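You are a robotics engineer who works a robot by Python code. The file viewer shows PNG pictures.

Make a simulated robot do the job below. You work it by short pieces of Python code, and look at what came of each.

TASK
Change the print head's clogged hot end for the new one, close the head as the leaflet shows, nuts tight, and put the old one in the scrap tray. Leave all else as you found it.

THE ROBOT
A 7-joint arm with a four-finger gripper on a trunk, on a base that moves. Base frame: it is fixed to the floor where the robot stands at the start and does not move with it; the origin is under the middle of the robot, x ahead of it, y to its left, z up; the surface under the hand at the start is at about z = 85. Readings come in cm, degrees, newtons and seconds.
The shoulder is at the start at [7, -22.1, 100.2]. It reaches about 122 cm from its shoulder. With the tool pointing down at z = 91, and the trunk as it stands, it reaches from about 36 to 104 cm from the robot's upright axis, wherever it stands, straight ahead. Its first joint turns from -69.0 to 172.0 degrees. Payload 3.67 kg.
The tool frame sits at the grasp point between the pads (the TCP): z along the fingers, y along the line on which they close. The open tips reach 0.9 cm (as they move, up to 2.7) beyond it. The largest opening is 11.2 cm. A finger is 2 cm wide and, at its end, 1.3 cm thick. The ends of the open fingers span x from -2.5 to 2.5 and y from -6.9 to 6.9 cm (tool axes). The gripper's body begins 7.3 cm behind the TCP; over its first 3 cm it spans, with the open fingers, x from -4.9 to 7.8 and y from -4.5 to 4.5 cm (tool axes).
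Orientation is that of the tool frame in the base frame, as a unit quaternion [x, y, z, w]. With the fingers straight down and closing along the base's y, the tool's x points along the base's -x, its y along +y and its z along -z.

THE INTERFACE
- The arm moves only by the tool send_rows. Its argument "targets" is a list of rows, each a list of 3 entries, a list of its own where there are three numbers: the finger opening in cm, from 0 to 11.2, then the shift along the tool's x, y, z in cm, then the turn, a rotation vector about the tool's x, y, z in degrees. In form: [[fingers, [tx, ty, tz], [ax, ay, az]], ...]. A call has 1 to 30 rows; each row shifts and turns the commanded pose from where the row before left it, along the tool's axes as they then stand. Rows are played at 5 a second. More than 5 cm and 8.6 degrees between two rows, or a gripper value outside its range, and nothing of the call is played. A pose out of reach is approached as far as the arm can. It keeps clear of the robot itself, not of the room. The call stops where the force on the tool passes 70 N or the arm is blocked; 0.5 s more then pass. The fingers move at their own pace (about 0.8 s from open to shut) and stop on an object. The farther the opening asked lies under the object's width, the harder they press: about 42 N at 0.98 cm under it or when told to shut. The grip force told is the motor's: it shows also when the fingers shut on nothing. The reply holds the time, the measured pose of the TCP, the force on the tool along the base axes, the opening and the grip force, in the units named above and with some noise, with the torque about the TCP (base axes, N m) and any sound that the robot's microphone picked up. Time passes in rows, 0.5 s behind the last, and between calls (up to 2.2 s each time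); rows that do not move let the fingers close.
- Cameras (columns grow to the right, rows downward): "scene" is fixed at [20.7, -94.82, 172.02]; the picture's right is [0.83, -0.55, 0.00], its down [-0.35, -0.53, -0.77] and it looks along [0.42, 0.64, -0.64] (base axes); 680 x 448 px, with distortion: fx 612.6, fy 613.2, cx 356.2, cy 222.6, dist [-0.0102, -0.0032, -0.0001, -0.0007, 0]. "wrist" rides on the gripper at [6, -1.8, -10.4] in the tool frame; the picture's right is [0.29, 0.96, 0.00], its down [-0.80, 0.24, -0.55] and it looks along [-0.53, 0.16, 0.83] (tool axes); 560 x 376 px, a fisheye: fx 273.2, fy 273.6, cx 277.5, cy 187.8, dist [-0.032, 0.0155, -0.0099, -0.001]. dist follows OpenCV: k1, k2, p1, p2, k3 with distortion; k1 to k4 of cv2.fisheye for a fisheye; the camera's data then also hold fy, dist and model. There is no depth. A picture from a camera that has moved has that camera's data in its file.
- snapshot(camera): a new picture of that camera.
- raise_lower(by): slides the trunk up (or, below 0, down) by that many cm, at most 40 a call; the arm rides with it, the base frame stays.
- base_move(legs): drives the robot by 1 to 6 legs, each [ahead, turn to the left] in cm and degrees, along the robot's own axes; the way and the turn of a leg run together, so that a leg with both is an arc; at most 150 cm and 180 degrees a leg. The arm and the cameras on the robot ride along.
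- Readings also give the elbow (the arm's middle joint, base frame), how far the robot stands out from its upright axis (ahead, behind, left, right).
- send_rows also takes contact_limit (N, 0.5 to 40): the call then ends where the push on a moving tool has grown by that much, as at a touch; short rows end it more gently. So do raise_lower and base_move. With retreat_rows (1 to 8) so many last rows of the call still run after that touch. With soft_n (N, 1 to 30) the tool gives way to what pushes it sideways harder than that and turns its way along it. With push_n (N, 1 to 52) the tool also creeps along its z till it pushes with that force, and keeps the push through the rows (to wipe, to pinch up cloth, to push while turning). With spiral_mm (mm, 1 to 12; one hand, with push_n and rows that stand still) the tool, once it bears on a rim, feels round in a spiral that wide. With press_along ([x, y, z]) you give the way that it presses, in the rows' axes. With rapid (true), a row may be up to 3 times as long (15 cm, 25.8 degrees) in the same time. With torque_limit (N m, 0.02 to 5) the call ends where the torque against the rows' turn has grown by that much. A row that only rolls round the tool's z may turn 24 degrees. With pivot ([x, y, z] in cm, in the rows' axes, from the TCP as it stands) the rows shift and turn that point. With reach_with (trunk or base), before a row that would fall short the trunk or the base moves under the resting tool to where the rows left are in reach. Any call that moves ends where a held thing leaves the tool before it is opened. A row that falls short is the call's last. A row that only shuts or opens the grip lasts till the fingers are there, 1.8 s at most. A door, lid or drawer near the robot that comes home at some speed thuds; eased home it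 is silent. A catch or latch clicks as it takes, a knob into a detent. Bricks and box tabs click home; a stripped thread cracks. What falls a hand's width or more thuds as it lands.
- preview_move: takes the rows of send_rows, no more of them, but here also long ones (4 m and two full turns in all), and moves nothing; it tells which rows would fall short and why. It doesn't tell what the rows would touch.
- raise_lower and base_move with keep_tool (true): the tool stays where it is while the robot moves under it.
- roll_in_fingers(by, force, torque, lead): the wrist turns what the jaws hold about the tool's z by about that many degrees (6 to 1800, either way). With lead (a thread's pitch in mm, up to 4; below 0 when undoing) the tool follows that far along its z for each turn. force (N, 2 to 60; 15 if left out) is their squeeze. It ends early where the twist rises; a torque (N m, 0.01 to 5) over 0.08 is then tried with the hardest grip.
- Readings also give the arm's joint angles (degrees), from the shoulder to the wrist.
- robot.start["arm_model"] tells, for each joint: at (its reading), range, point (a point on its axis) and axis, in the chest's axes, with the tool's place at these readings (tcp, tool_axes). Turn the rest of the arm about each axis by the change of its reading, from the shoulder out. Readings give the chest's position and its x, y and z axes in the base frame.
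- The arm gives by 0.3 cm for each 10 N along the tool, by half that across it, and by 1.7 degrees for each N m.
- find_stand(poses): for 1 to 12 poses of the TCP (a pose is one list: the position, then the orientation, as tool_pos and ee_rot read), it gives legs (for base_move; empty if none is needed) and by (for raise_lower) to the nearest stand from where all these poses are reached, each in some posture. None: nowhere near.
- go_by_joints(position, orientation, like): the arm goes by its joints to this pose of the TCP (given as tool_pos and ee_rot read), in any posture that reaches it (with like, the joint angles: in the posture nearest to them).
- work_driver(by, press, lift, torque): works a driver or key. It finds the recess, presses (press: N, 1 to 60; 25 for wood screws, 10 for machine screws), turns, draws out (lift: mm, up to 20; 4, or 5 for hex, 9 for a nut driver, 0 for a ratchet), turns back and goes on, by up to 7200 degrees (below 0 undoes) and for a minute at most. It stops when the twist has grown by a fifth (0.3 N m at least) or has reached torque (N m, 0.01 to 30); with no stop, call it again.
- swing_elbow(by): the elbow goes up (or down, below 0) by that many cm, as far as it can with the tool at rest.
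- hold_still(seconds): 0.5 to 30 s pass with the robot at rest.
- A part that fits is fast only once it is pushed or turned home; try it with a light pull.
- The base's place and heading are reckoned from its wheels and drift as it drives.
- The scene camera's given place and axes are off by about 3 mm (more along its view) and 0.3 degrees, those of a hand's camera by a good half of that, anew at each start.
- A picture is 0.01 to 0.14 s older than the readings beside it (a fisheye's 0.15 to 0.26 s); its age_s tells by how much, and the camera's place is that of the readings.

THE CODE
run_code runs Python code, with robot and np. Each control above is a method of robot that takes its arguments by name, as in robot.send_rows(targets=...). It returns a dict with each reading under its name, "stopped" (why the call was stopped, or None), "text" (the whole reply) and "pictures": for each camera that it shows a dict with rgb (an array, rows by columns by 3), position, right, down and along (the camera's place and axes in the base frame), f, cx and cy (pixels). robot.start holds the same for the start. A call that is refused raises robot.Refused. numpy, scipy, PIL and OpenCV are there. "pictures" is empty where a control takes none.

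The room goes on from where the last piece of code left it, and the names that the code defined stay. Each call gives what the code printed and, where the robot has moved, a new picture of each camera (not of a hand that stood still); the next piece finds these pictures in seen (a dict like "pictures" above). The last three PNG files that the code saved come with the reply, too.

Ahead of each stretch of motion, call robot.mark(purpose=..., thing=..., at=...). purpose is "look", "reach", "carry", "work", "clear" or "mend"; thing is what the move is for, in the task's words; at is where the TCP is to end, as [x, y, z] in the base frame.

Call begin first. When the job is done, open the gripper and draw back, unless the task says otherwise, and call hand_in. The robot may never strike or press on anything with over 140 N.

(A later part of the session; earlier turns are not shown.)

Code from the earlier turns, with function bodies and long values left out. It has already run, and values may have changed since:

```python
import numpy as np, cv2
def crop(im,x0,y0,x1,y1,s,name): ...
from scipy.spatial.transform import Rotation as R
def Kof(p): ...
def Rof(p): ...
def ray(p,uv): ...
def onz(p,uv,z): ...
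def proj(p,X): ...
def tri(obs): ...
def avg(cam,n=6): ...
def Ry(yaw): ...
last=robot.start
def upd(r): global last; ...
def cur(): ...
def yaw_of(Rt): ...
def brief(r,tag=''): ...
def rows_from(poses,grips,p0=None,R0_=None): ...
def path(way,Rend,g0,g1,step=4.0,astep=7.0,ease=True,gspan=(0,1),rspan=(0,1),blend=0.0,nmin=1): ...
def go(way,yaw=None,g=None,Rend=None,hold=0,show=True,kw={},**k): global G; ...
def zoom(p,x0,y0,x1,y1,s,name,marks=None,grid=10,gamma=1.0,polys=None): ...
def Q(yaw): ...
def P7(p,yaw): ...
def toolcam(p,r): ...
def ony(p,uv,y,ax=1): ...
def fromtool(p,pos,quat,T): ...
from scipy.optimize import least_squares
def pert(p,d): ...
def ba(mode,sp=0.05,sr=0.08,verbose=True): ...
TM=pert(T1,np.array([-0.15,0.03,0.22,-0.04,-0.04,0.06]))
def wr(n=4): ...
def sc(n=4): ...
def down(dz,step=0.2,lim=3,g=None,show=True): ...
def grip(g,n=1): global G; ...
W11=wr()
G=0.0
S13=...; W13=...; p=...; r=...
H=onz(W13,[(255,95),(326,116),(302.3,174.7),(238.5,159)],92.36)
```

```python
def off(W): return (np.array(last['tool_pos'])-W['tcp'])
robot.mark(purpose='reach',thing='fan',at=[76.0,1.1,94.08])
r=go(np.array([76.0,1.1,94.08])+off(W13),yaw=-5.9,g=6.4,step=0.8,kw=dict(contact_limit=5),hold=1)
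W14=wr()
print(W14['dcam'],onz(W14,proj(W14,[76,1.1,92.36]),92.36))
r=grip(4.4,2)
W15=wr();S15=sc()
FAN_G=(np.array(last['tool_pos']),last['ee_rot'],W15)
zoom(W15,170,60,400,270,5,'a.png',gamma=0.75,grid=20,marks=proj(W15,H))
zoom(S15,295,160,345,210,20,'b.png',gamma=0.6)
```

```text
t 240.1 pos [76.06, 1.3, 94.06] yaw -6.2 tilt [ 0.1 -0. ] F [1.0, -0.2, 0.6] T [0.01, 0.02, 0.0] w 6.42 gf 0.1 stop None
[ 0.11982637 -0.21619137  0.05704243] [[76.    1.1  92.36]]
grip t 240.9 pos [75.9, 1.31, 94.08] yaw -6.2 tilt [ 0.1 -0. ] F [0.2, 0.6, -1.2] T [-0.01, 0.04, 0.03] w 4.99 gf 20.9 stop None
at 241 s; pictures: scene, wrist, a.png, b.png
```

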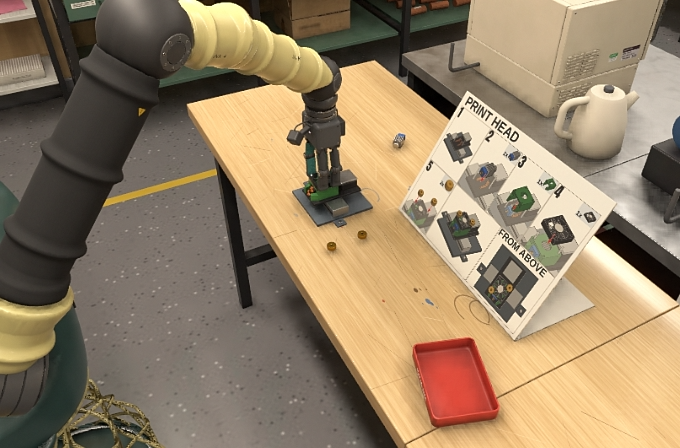

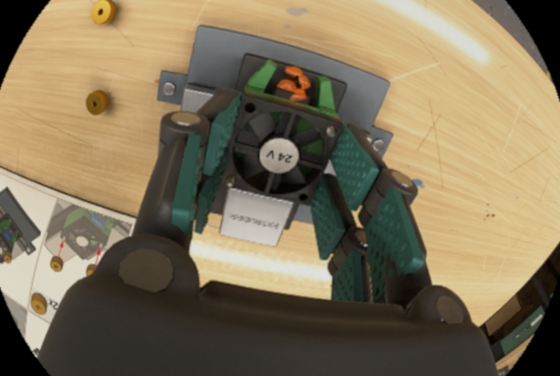

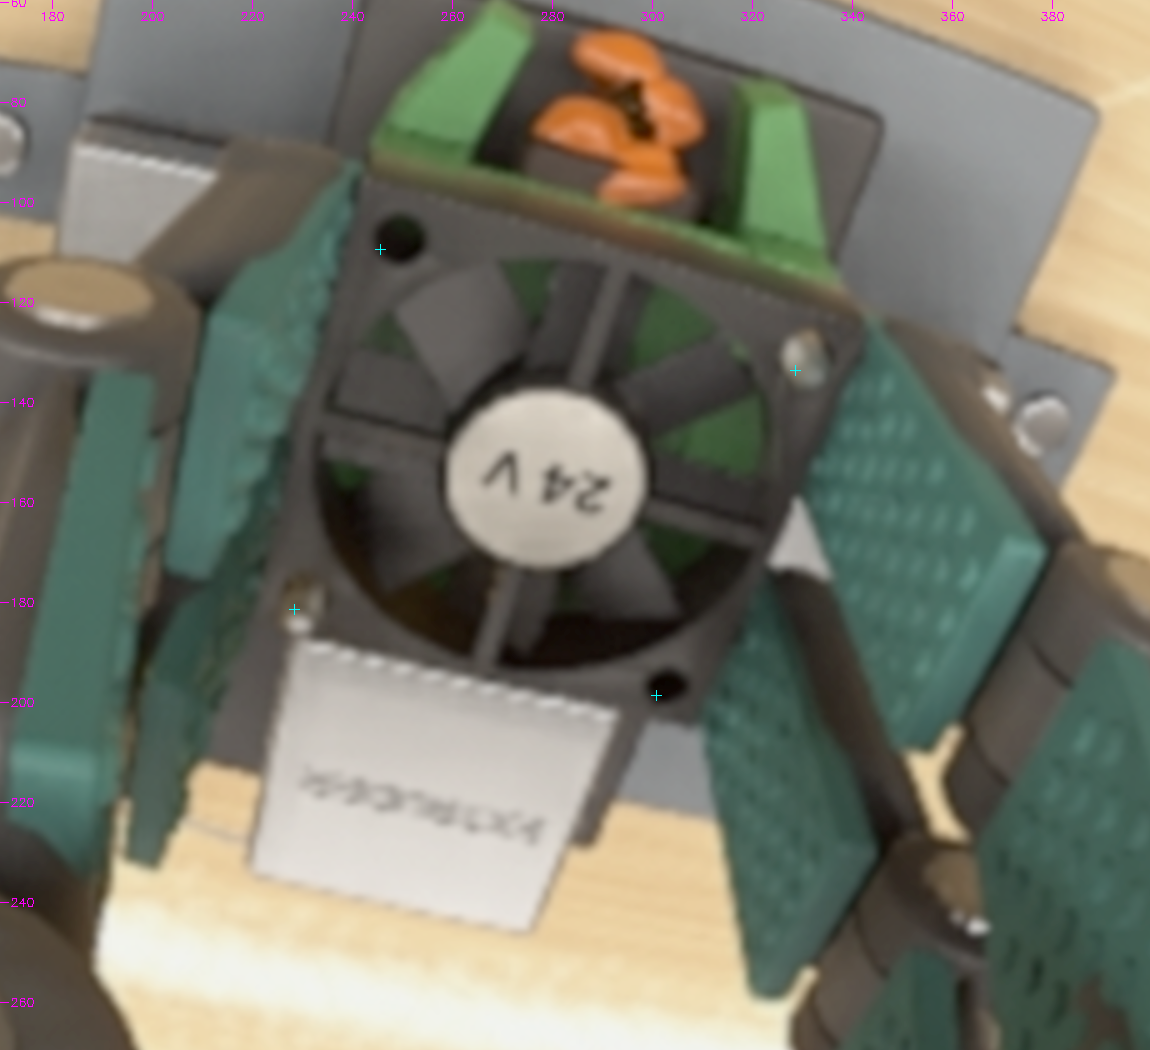

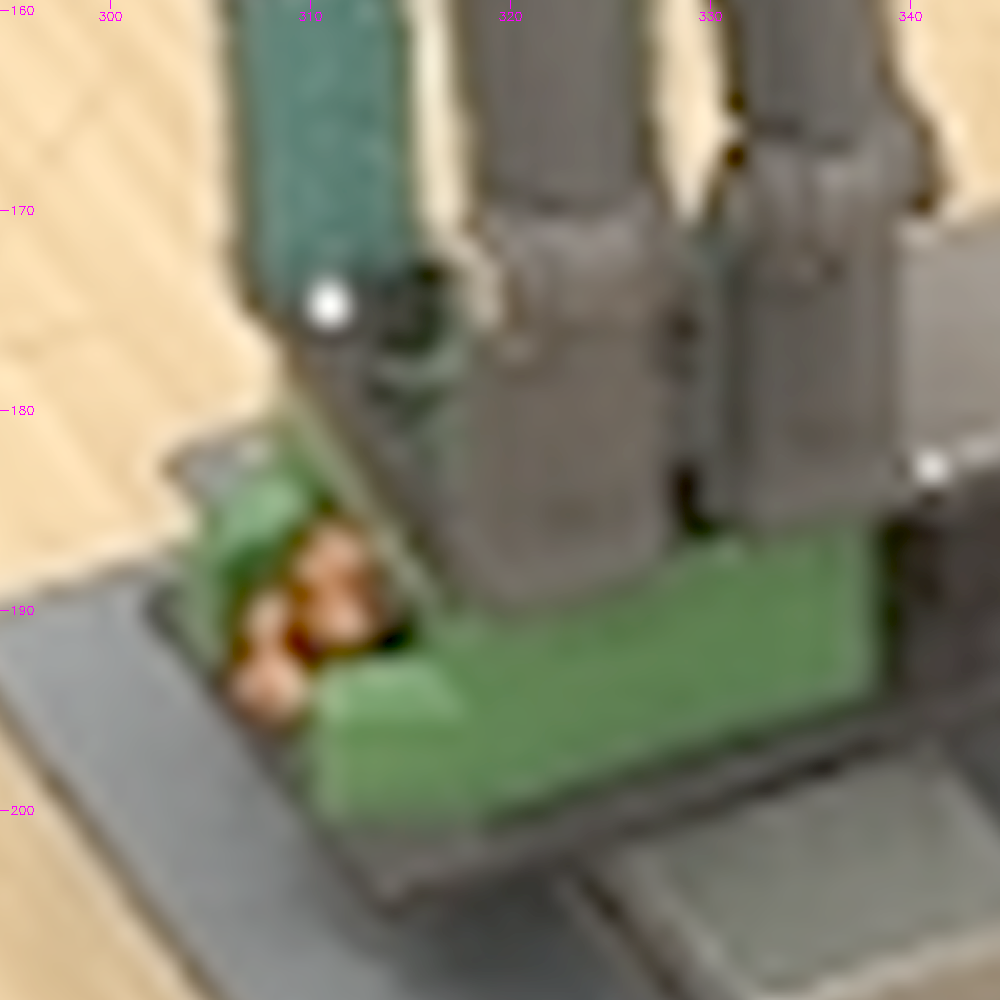

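```python
robot.mark(purpose='carry',thing='fan',at=[73,17.5,88])
r=down(-2.4,-0.4,8) if False else upd(robot.send_rows(targets=[[G,[0,0,-0.4],[0,0,0]]]*6,contact_limit=8)); brief(r)
W16=wr();S16=sc()
zoom(W16,170,40,400,250,5,'a.png',gamma=0.75,grid=20)
zoom(S16,295,150,350,210,17,'b.png',gamma=0.6)
```

```text
t 242.6 pos [75.91, 1.4, 96.57] yaw -6.2 tilt [ 0.1 -0. ] F [0.4, -0.6, 0.6] T [0.0, 0.02, -0.06] w 4.99 gf 21.6 stop None
at 243 s; pictures: scene, wrist, a.png, b.png
```

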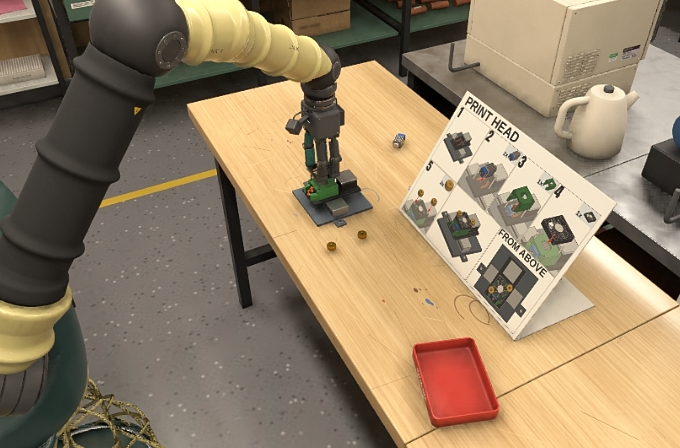

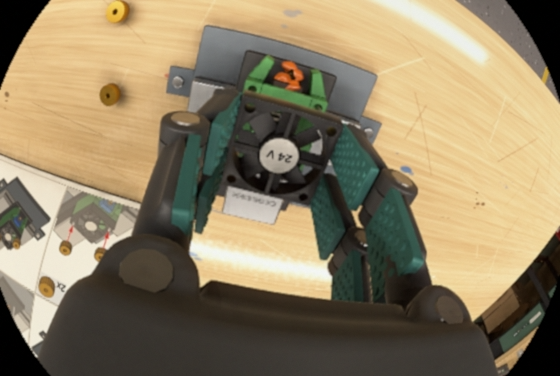

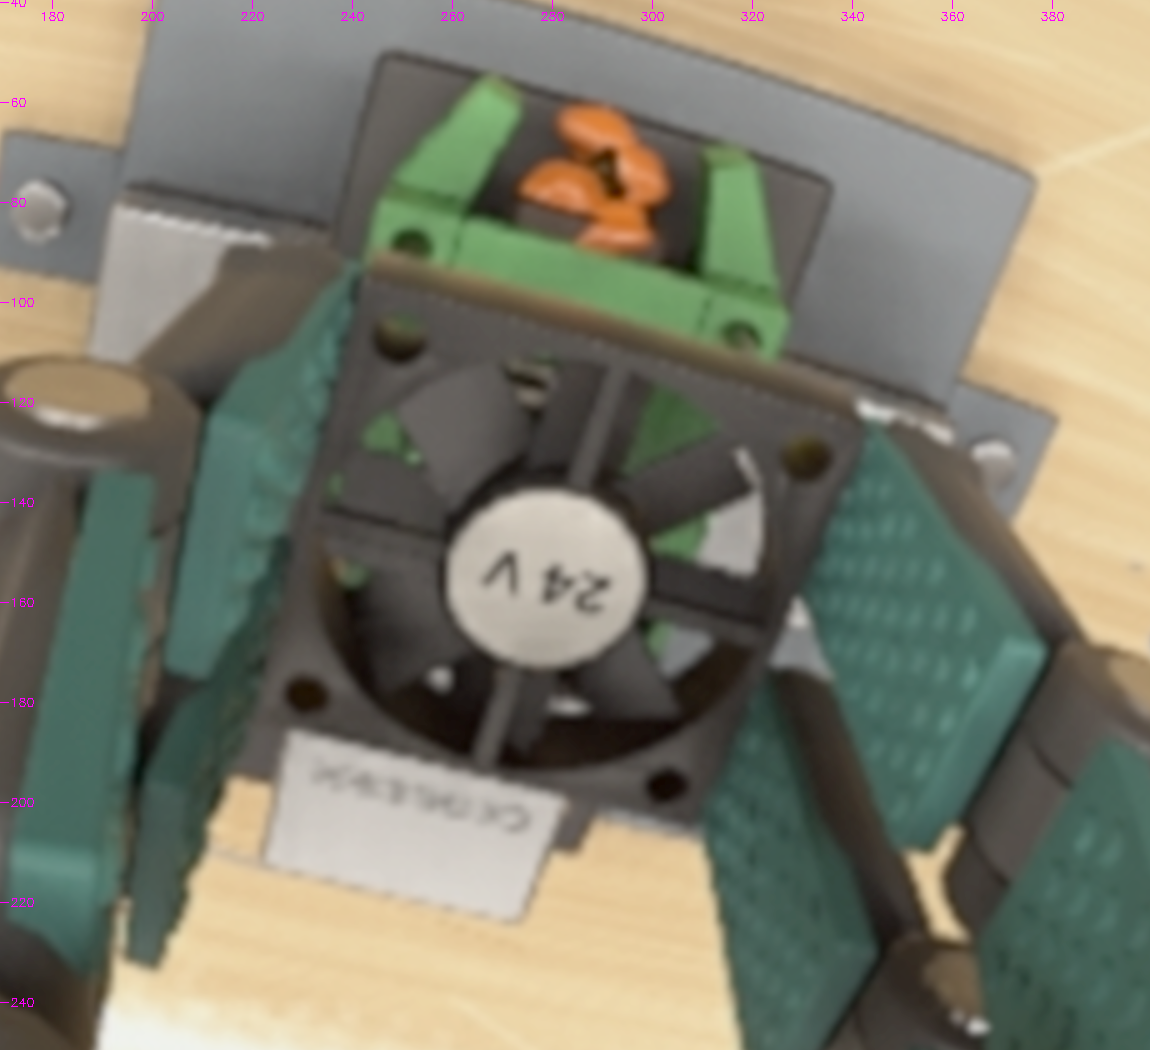

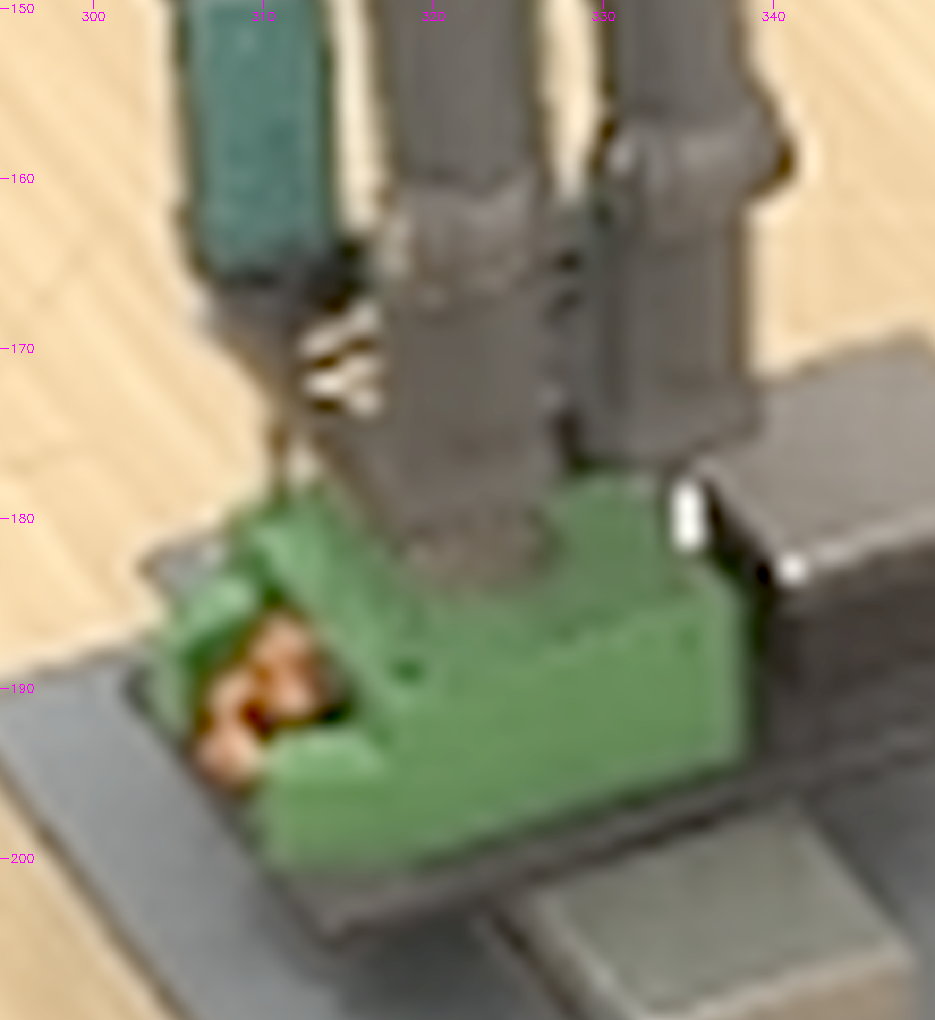

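```python
p=cur()[0]
r=go([[p[0],p[1],98],[73,17.5,97.5],[73,17.5,89.2]],yaw=-6,blend=3)
r=down(last['tool_pos'][2]-87.3,0.2,3)
if r['stopped'] and r['tool_pos'][2]<88.4:
    PARKF=(np.array(last['tool_pos']),yaw_of(cur()[1])); W17=wr()
    robot.mark(purpose='clear',thing='fan',at=[73,17.5,96])
    grip(6.4)
    W18=wr()
    p=cur()[0]
    robot.mark(purpose='reach',thing='shroud',at=[76.0,1.15,96.3])
    r=go([[p[0],p[1],98],[76.0,1.15,98.5],[76.0,1.15,96.3]],yaw=-6,g=6.4,blend=3,hold=1)
    W19=wr();S19=sc()
    zoom(W18,170,60,400,270,4,'c.png',gamma=0.75,grid=20)
    zoom(W19,170,40,400,250,5,'a.png',gamma=0.75,grid=20)
    zoom(S19,270,130,420,280,7,'b.png',gamma=0.75)
    print(W19['dcam'])
```

```text
t 245.5 pos [73.1, 17.39, 89.17] yaw -6.2 tilt [ 0.1 -0. ] F [1.0, -0.1, 0.3] T [0.01, 0.0, 0.01] w 4.99 gf 21.2 stop None
down t 247.6 pos [73.07, 17.46, 88.1] yaw -6.2 tilt [ 0.1 -0. ] F [-1.0, -0.2, 1.3] T [0.04, -0.03, 0.03] w 4.99 gf 21.6 stop stopped in row 8: the force on the tool changed by as much as was asked; the commanded pose now lies on the row's line, as far along as the tool got
grip t 248.8 pos [73.02, 17.5, 88.05] yaw -6.2 tilt [ 0.1 -0. ] F [-0.9, 0.5, 0.2] T [0.0, -0.03, 0.02] w 6.35 gf 0.1 stop None
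 t 251.1 pos [75.91, 0.74, 96.18] yaw -5.6 tilt [-0.1  0.3] F [0.1, -0.2, -0.4] T [0.0, 0.0, 0.0] w 6.35 gf 0.0 stop None
[ 0.03240383  0.03524661 -0.01352498]
at 251 s; pictures: scene, wrist, c.png, a.png, b.png
```

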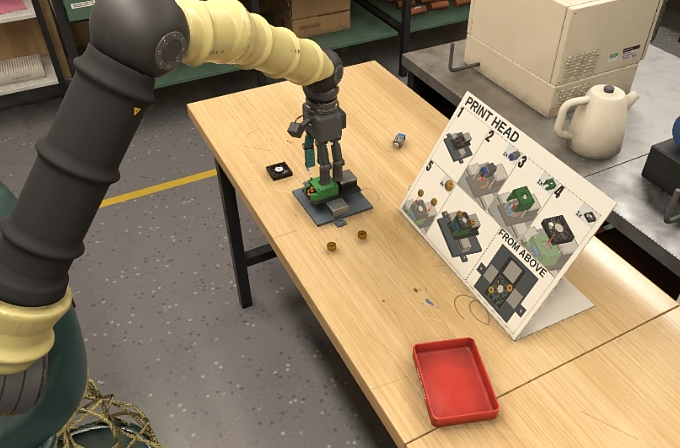

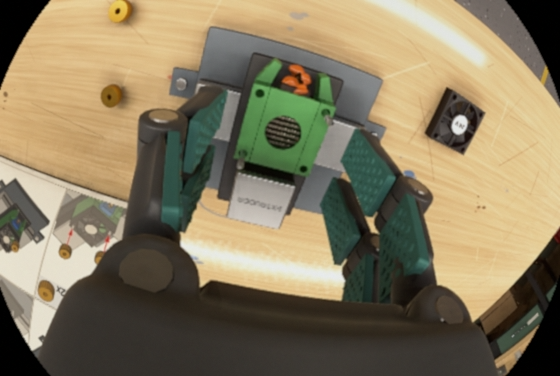

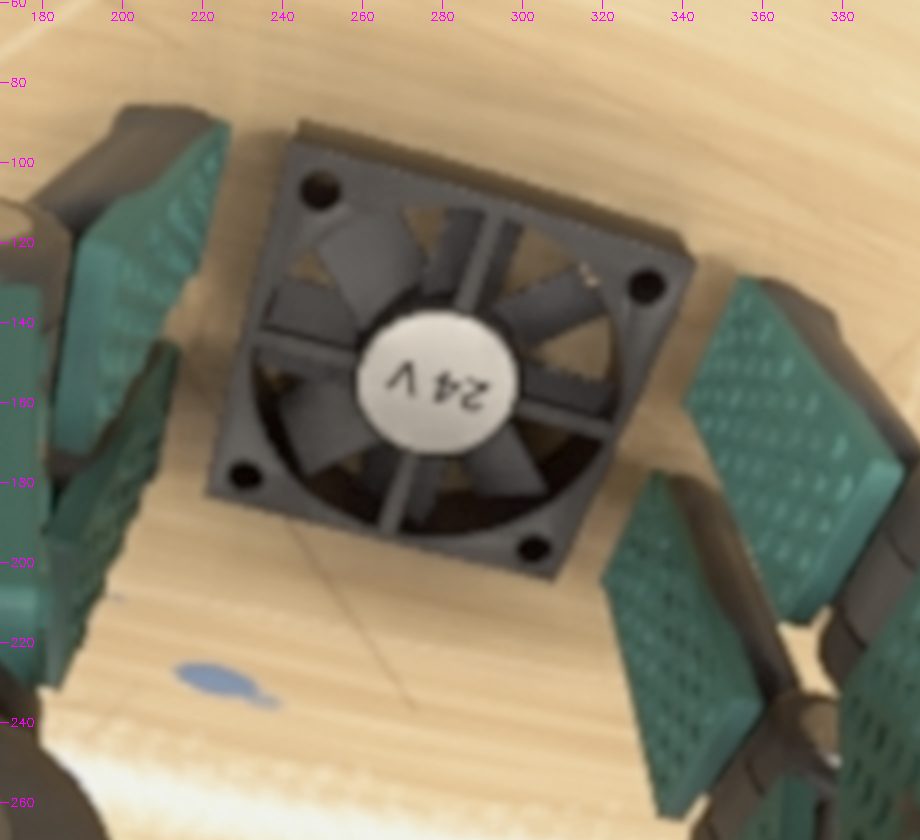

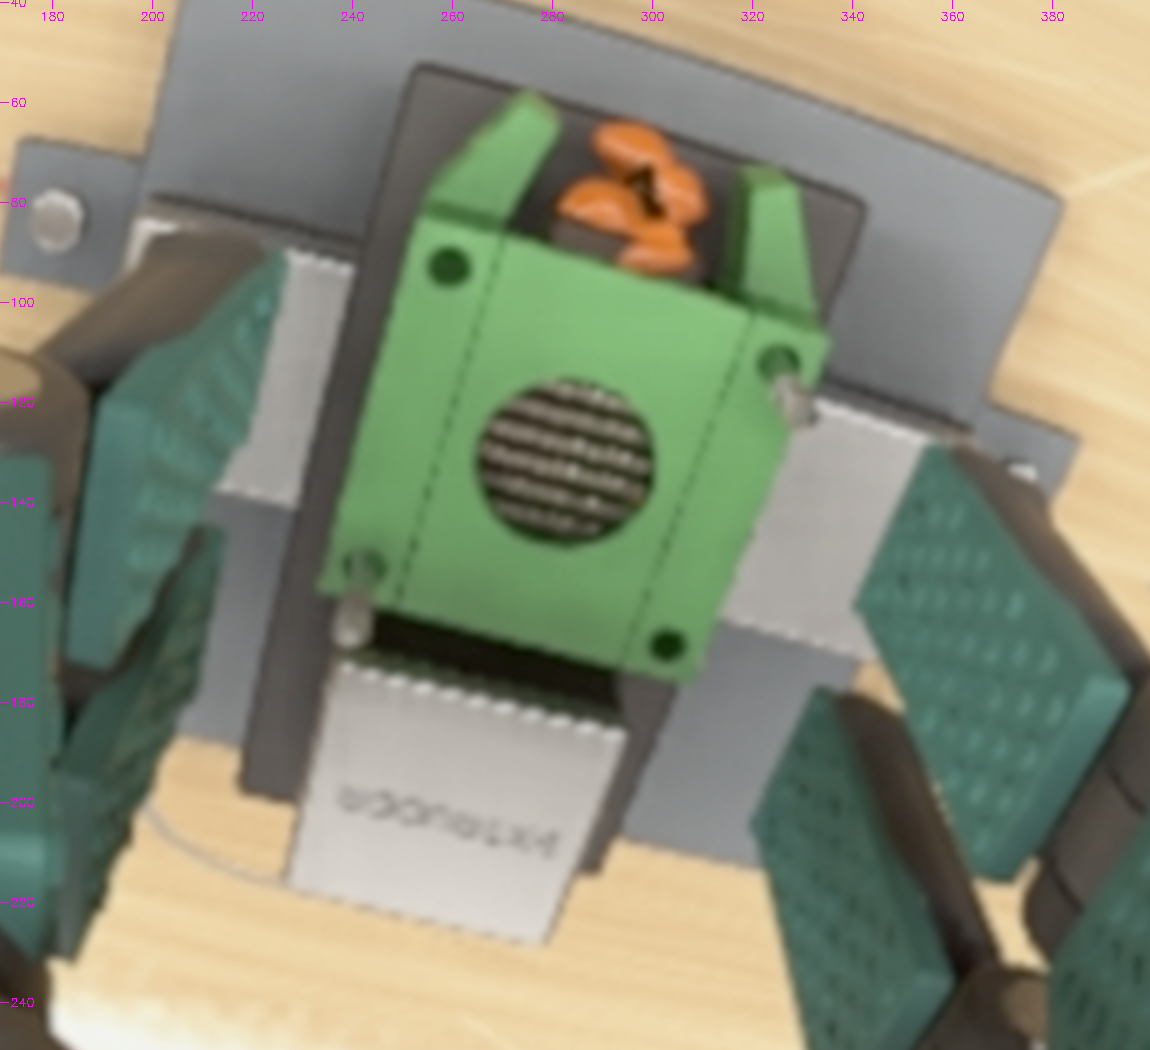

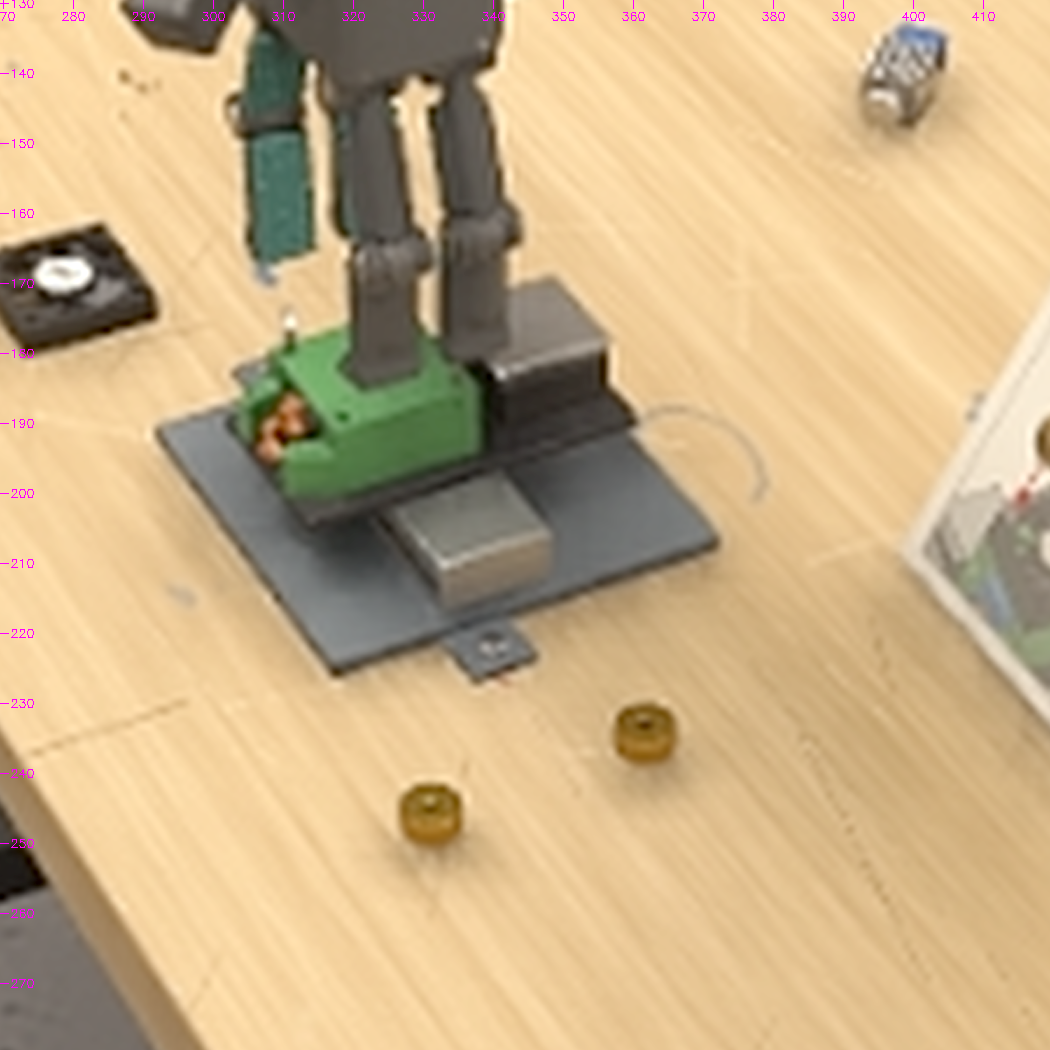

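```python
FE={'scrR':((179.8,81.8),85.8),'tabR':((173.5,65.5),85.65),'plFR':((207.5,25.5),85.82),'plFL':((381,75.5),85.82),'carFR':((250.8,49.5),88.46),'carFL':((341,76),88.46),
'tabL':((384.5,123.5),85.65),'motRR':((226,213.5),90.92),'motRL':((278.5,225.5),90.92),'carRR':((216.5,194.5),88.46),'carRL':((289,211),88.46),'railFR':((196,81.5),87.8)}
XF={k:onz(W13,uv,z)[0] for k,(uv,z) in FE.items()}
def rect(p,X,half,res=40,yaw=0):
    n=int(half*res); a=(np.arange(-n,n+1))/res
    gx,gy=np.meshgrid(a,a); c,s=np.cos(np.radians(yaw)),np.sin(np.radians(yaw))
    lx,ly=-gy,-gx   # picture up = +x, right = -y
    P=np.stack([X[0]+c*lx-s*ly,X[1]+s*lx+c*ly,np.full_like(gx,X[2])],-1).reshape(-1,3)
    uv=proj(p,P).astype(np.float32).reshape(2*n+1,2*n+1,2)
    return cv2.remap(p['rgb'],uv[...,0],uv[...,1],cv2.INTER_CUBIC)
def match(ref,p,X,half=0.6,srch=0.6,res=40):
    t=rect(ref,X,half,res).astype(np.float32);im=rect(p,X,half+srch,res).astype(np.float32)
    m=cv2.matchTemplate(im,t,cv2.TM_CCOEFF_NORMED);_,sc_,_,(j,i)=cv2.minMaxLoc(m)
    if not(0<i<m.shape[0]-1 and 0<j<m.shape[1]-1): return None,0
    dj=0.5*(m[i,j-1]-m[i,j+1])/(m[i,j-1]-2*m[i,j]+m[i,j+1]);di=0.5*(m[i-1,j]-m[i+1,j])/(m[i-1,j]-2*m[i,j]+m[i+1,j])
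    c=(m.shape[0]-1)/2
    return proj(p,X+np.array([-(i+di-c),-(j+dj-c),0])/res)[0],sc_
def fix(W,ref=None,X=None,thr=0.9,verbose=True,srch=0.6,extra=[]):
    ref=W13 if ref is None else ref; X=XF if X is None else X
    tcp0,Rt0=W['tcp'].copy(),W['Rt']
    mk=lambda d:fromtool(W,tcp0+d[:3],(R.from_rotvec(np.radians(d[3:]))*Rt0).as_quat(),TM)
    d=np.zeros(6)
    for it in range(3):
        p=mk(d);ob=[('x',np.array(a),np.array(b)) for a,b in extra]
        for k,x in X.items():
            uv,s=match(ref,p,x,srch=srch if it==0 else 0.3)
            if uv is not None and s>thr: ob.append((k,x,uv))
        f=lambda d:np.r_[((proj(mk(d),[o[1] for o in ob])-np.array([o[2] for o in ob]))/0.35).ravel(),d[:3]/[0.6,0.6,0.15],d[3:]/[0.15,0.15,0.3]]
        d=least_squares(f,d,loss='cauchy').x
    q=mk(d);q['tcp']=tcp0+d[:3];q['Rt']=R.from_rotvec(np.radians(d[3:]))*Rt0
    if verbose:
        print('fix tcp',q['tcp'].round(2),'yaw %.2f'%yaw_of(q['Rt']),'tilt',np.degrees(q['Rt'].as_matrix()[:2,2]).round(2),'d',d.round(2),'res',{o[0]:float(np.linalg.norm(proj(q,o[1])[0]-o[2]).round(1)) for o in ob})
    return q
for k,x in XF.items(): print(k,x.round(2))
for W in (W13,W14,W15,W16,W19): print(W['tcp'].round(2),W['dcam'].round(2),round(yaw_of(W['Rt']),2)); fix(W)
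zoom(W13,150,10,410,250,4,'a.png',gamma=0.75,grid=20,marks=proj(W13,list(XF.values())))
```

```text
scrR [75.23 -7.1  85.8 ]
tabR [73.94 -7.8  85.65]
plFR [70.52 -5.35 85.82]
plFL [71.75  8.43 85.82]
carFR [71.77 -1.61 88.46]
carFL [72.35  4.57 88.46]
tabL [75.67 10.14 85.65]
motRR [83.34 -1.64 90.92]
motRL [83.76  2.44 90.92]
carRR [83.56 -2.81 88.46]
carRL [84.13  3.42 88.46]
railFR [74.59 -5.2  87.8 ]
[76.07  0.99 96.42] [-0.06 -0.04  0.  ] -6.27
fix tcp [76.07  0.99 96.42] yaw -6.27 tilt [0.19 0.02] d [-0. -0.  0. -0. -0. -0.] res {'scrR': 0.0, 'tabR': 0.0, 'plFR': 0.0, 'plFL': 0.0, 'carFR': 0.0, 'carFL': 0.0, 'tabL': 0.0, 'motRR': 0.0, 'motRL': 0.0, 'carRR': 0.0, 'carRL': 0.0, 'railFR': 0.0}
[76.11  1.21 94.08] [ 0.12 -0.22  0.06] -6.16
fix tcp [76.14  1.09 94.31] yaw -6.22 tilt [0.06 0.04] d [ 0.03 -0.12  0.22  0.   -0.01 -0.06] res {'scrR': 0.1, 'tabR': 0.2, 'plFR': 0.1, 'plFL': 0.1, 'carFR': 0.2, 'carFL': 0.0, 'tabL': 0.1, 'carRR': 0.1, 'carRL': 0.6}
[75.95  1.23 94.07] [ 0.13 -0.21 -0.02] -6.14
fix tcp [76.07  1.14 94.23] yaw -6.21 tilt [0.08 0.03] d [ 0.12 -0.09  0.15  0.02  0.02 -0.07] res {'scrR': 0.1, 'tabR': 0.2, 'plFR': 0.0, 'plFL': 0.2, 'carFR': 0.1, 'carFL': 0.1, 'tabL': 0.1, 'carRL': 0.7}
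[75.94  1.35 96.52] [ 0.08 -0.12 -0.12] -6.17
fix tcp [76.02  1.3  96.58] yaw -6.18 tilt [0.15 0.06] d [ 0.08 -0.05  0.06 -0.   -0.01 -0.02] res {'scrR': 0.1, 'tabR': 0.1, 'plFR': 0.0, 'plFL': 0.1, 'carFR': 0.1, 'carFL': 0.1, 'tabL': 0.1, 'motRR': 0.1, 'motRL': 0.1, 'carRL': 0.3}
[75.92  0.75 96.17] [ 0.03  0.04 -0.01] -5.71
fix tcp [75.98  0.82 96.27] yaw -5.72 tilt [-0.2  0.4] d [ 0.05  0.06  0.09  0.02 -0.   -0.01] res {'scrR': 0.2, 'tabR': 0.1, 'plFR': 0.1, 'plFL': 0.1, 'carFR': 0.0, 'carFL': 0.1, 'tabL': 0.1, 'motRR': 0.2, 'motRL': 0.1, 'carRR': 0.2, 'carRL': 0.5, 'railFR': 0.7}
at 251 s; pictures: a.png
```

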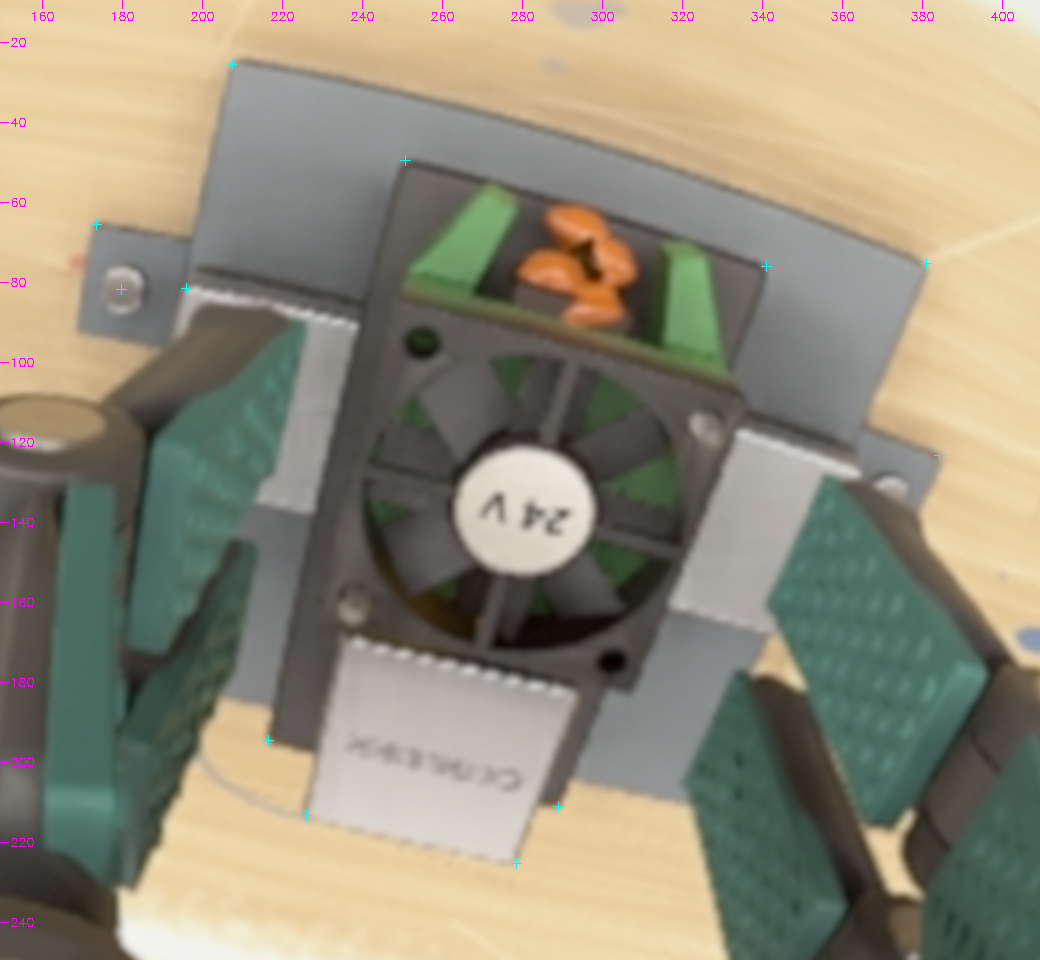

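```python
F19=fix(W19)
HS=onz(F19,[(259.3,93),(325.3,112),(302.8,168.7),(242.3,153.3)],91.36);print(HS.round(2),HS.mean(0), np.linalg.norm(HS-np.roll(HS,1,0),axis=1))
print('corners',onz(F19,[(254,82.5),(336,107.5),(308,176),(233,157.5)],91.36).round(2))
for z in (92.6,92.8,93.0): print(z,onz(F19,[(328.7,120.8),(240,165.3)],z).round(2))
def rel(F,tgt,yaw,g=None,lim=5,step=0.6,hold=1,tilt=True):
    """move from the picture-fixed pose F to tgt"""
    global G
    g=G if g is None else g
    p0,Rc=F['tcp'],F['Rt'];Re=Ry(yaw) if not isinstance(yaw,R) else yaw
    if not tilt: Re=Rc
    n=max(1,int(np.ceil(np.linalg.norm(np.array(tgt)-p0)/step)));rv=(Rc.inv()*Re).as_rotvec()
    n=max(n,int(np.ceil(np.degrees(np.linalg.norm(rv))/8)))
    poses=[(p0+(np.array(tgt)-p0)*(i+1)/n,Rc*R.from_rotvec(rv*(i+1)/n)) for i in range(n)]
    rows=rows_from(poses,[g]*n,p0,Rc)+[[g,[0,0,0],[0,0,0]]]*hold
    kw=dict(contact_limit=lim) if lim else {}
    r=upd(robot.send_rows(targets=rows,**kw));G=g;brief(r,'rel');return r
c=HS.mean(0)
robot.mark(purpose='reach',thing='shroud',at=[float(c[0]),float(c[1]),92.2])
r=rel(F19,[c[0],c[1],92.2],-5.9,step=0.8)
F20=fix(wr())
zoom(F20,170,60,400,270,5,'a.png',gamma=0.75,grid=20)
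```

```text
fix tcp [75.98  0.82 96.27] yaw -5.72 tilt [-0.2  0.4] d [ 0.05  0.06  0.09  0.02 -0.   -0.01] res {'scrR': 0.2, 'tabR': 0.1, 'plFR': 0.1, 'plFL': 0.1, 'carFR': 0.0, 'carFL': 0.1, 'tabL': 0.1, 'motRR': 0.2, 'motRL': 0.1, 'carRR': 0.2, 'carRL': 0.5, 'railFR': 0.7}
[[73.76 -0.67 91.36]
 [74.12  3.26 91.36]
 [78.08  2.85 91.36]
 [77.71 -1.08 91.36]] [75.91964556  1.08953289 91.36      ] [3.97144633 3.95115794 3.98019548 3.94920319]
corners [[73.21 -1.07 91.36]
 [73.71  3.81 91.36]
 [78.54  3.32 91.36]
 [78.11 -1.62 91.36]]
92.6 [[74.23  3.27 92.6 ]
 [77.88 -1.06 92.6 ]]
92.8 [[74.17  3.21 92.8 ]
 [77.76 -1.05 92.8 ]]
93.0 [[74.11  3.16 93.  ]
 [77.65 -1.05 93.  ]]
rel t 253.2 pos [76.07, 1.23, 92.32] yaw -5.7 tilt [-0.1 -0.5] F [0.5, -0.1, 0.7] T [-0.03, 0.01, -0.02] w 6.35 gf 0.0 stop None
fix tcp [76.21  1.18 92.38] yaw -5.78 tilt [-0.12 -0.18] d [ 0.12 -0.05  0.1   0.11 -0.07 -0.03] res {'scrR': 0.1, 'tabR': 0.5, 'plFR': 0.1, 'plFL': 0.0, 'carFR': 0.2, 'carFL': 0.1, 'tabL': 0.5, 'carRR': 0.3}
at 253 s; pictures: scene, wrist, a.png
```

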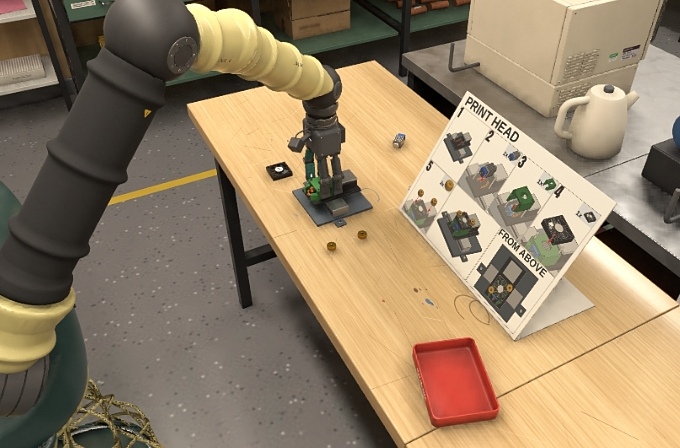

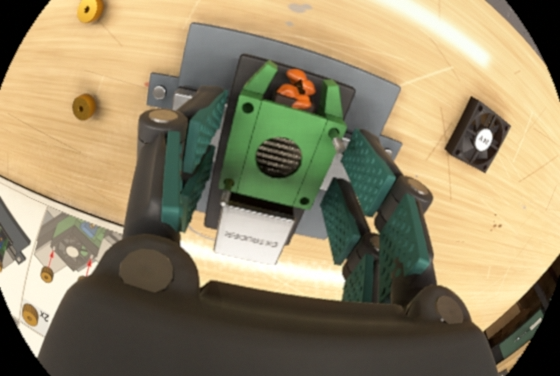

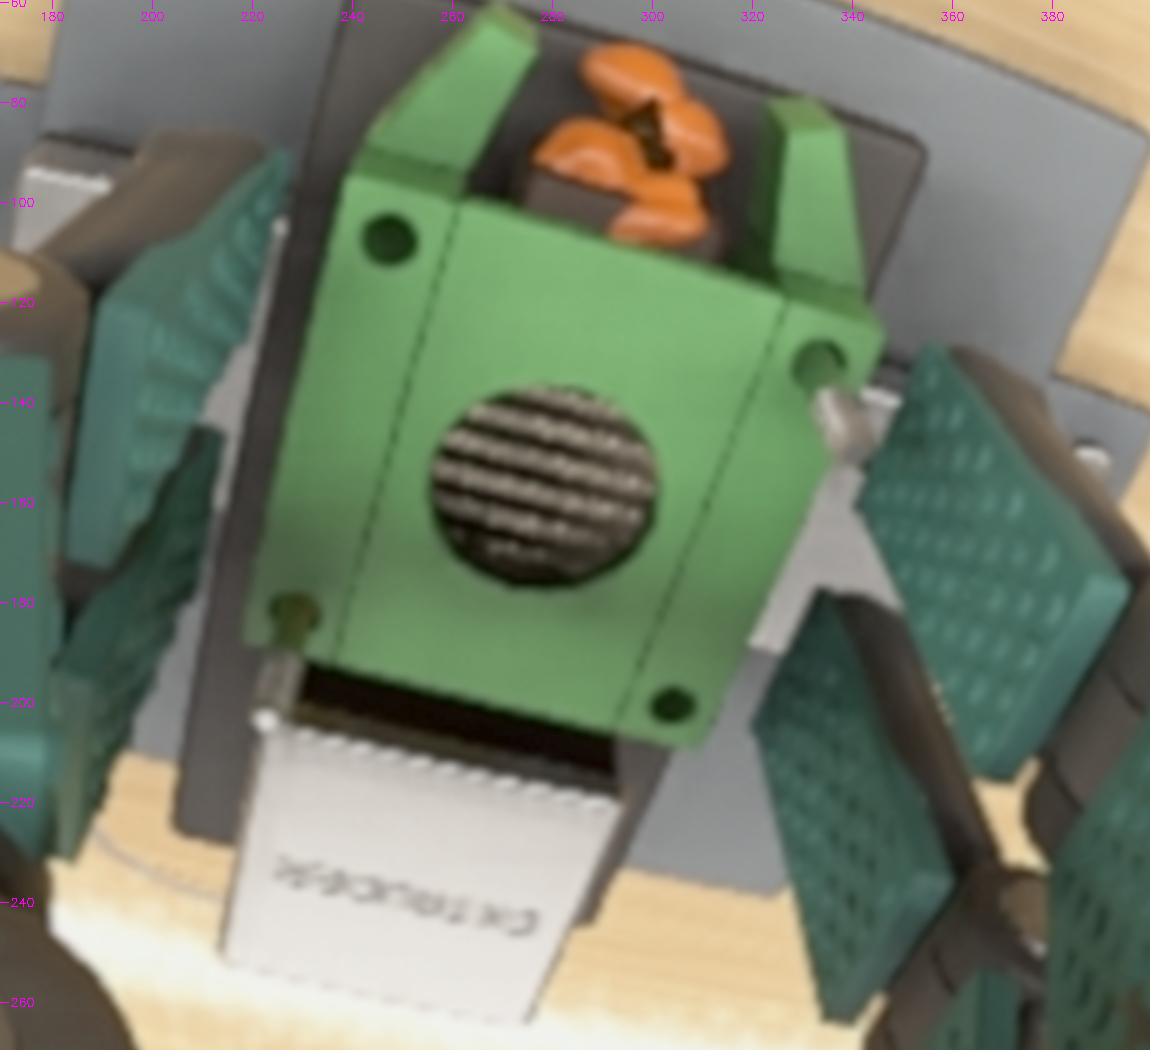

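```python
r=upd(robot.send_rows(targets=[[4.4,[0.05,-0.09,0],[0,0,0]],[4.4,[0,0,0],[0,0,0]],[4.4,[0,0,0],[0,0,0]]]));G=4.4;brief(r);print([l for l in r['text'].split('\n') if 'mean' in l])
F21=fix(wr())
robot.mark(purpose='carry',thing='shroud',at=[83,17,89])
p,Rc=cur();t=F21['Rt'].inv().apply([0,0,0.4])
r=upd(robot.send_rows(targets=[[G,[float(x) for x in t],[0,0,0]]]*14,contact_limit=8)); brief(r)
F22=fix(wr());S22=sc()
zoom(F21,170,40,400,250,4,'c.png',gamma=0.75,grid=20)
zoom(F22,170,20,400,230,5,'a.png',gamma=0.75,grid=20)
zoom(S22,290,140,360,210,14,'b.png',gamma=0.6)
```

```text
t 253.9 pos [76.12, 1.04, 92.2] yaw -5.7 tilt [-0.  -0.5] F [0.8, 0.5, 1.1] T [0.0, 0.03, 0.0] w 5.0 gf 20.4 stop None
['mean force: [1.54, 0.39, 0.69]']
fix tcp [76.19  1.07 92.34] yaw -5.79 tilt [-0.12 -0.28] d [ 0.02  0.    0.14 -0.04 -0.03  0.01] res {'scrR': 0.0, 'tabR': 0.5, 'plFR': 0.1, 'plFL': 0.1, 'carFR': 0.2, 'carFL': 0.1, 'tabL': 0.1}
 t 257.1 pos [75.93, 1.31, 98.08] yaw -5.7 tilt [-0.1 -0.5] F [-0.2, -0.7, -0.6] T [-0.01, 0.05, -0.02] w 5.0 gf 20.8 stop None
fix tcp [75.98  1.24 97.87] yaw -5.78 tilt [-0.23 -0.28] d [ 0.03 -0.11 -0.12 -0.04 -0.01 -0.03] res {'scrR': 0.1, 'tabR': 0.1, 'plFR': 0.1, 'plFL': 0.1, 'carFR': 0.1, 'carFL': 0.2, 'tabL': 0.2, 'motRL': 0.3}
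at 257 s; pictures: scene, wrist, c.png, a.png, b.png
```

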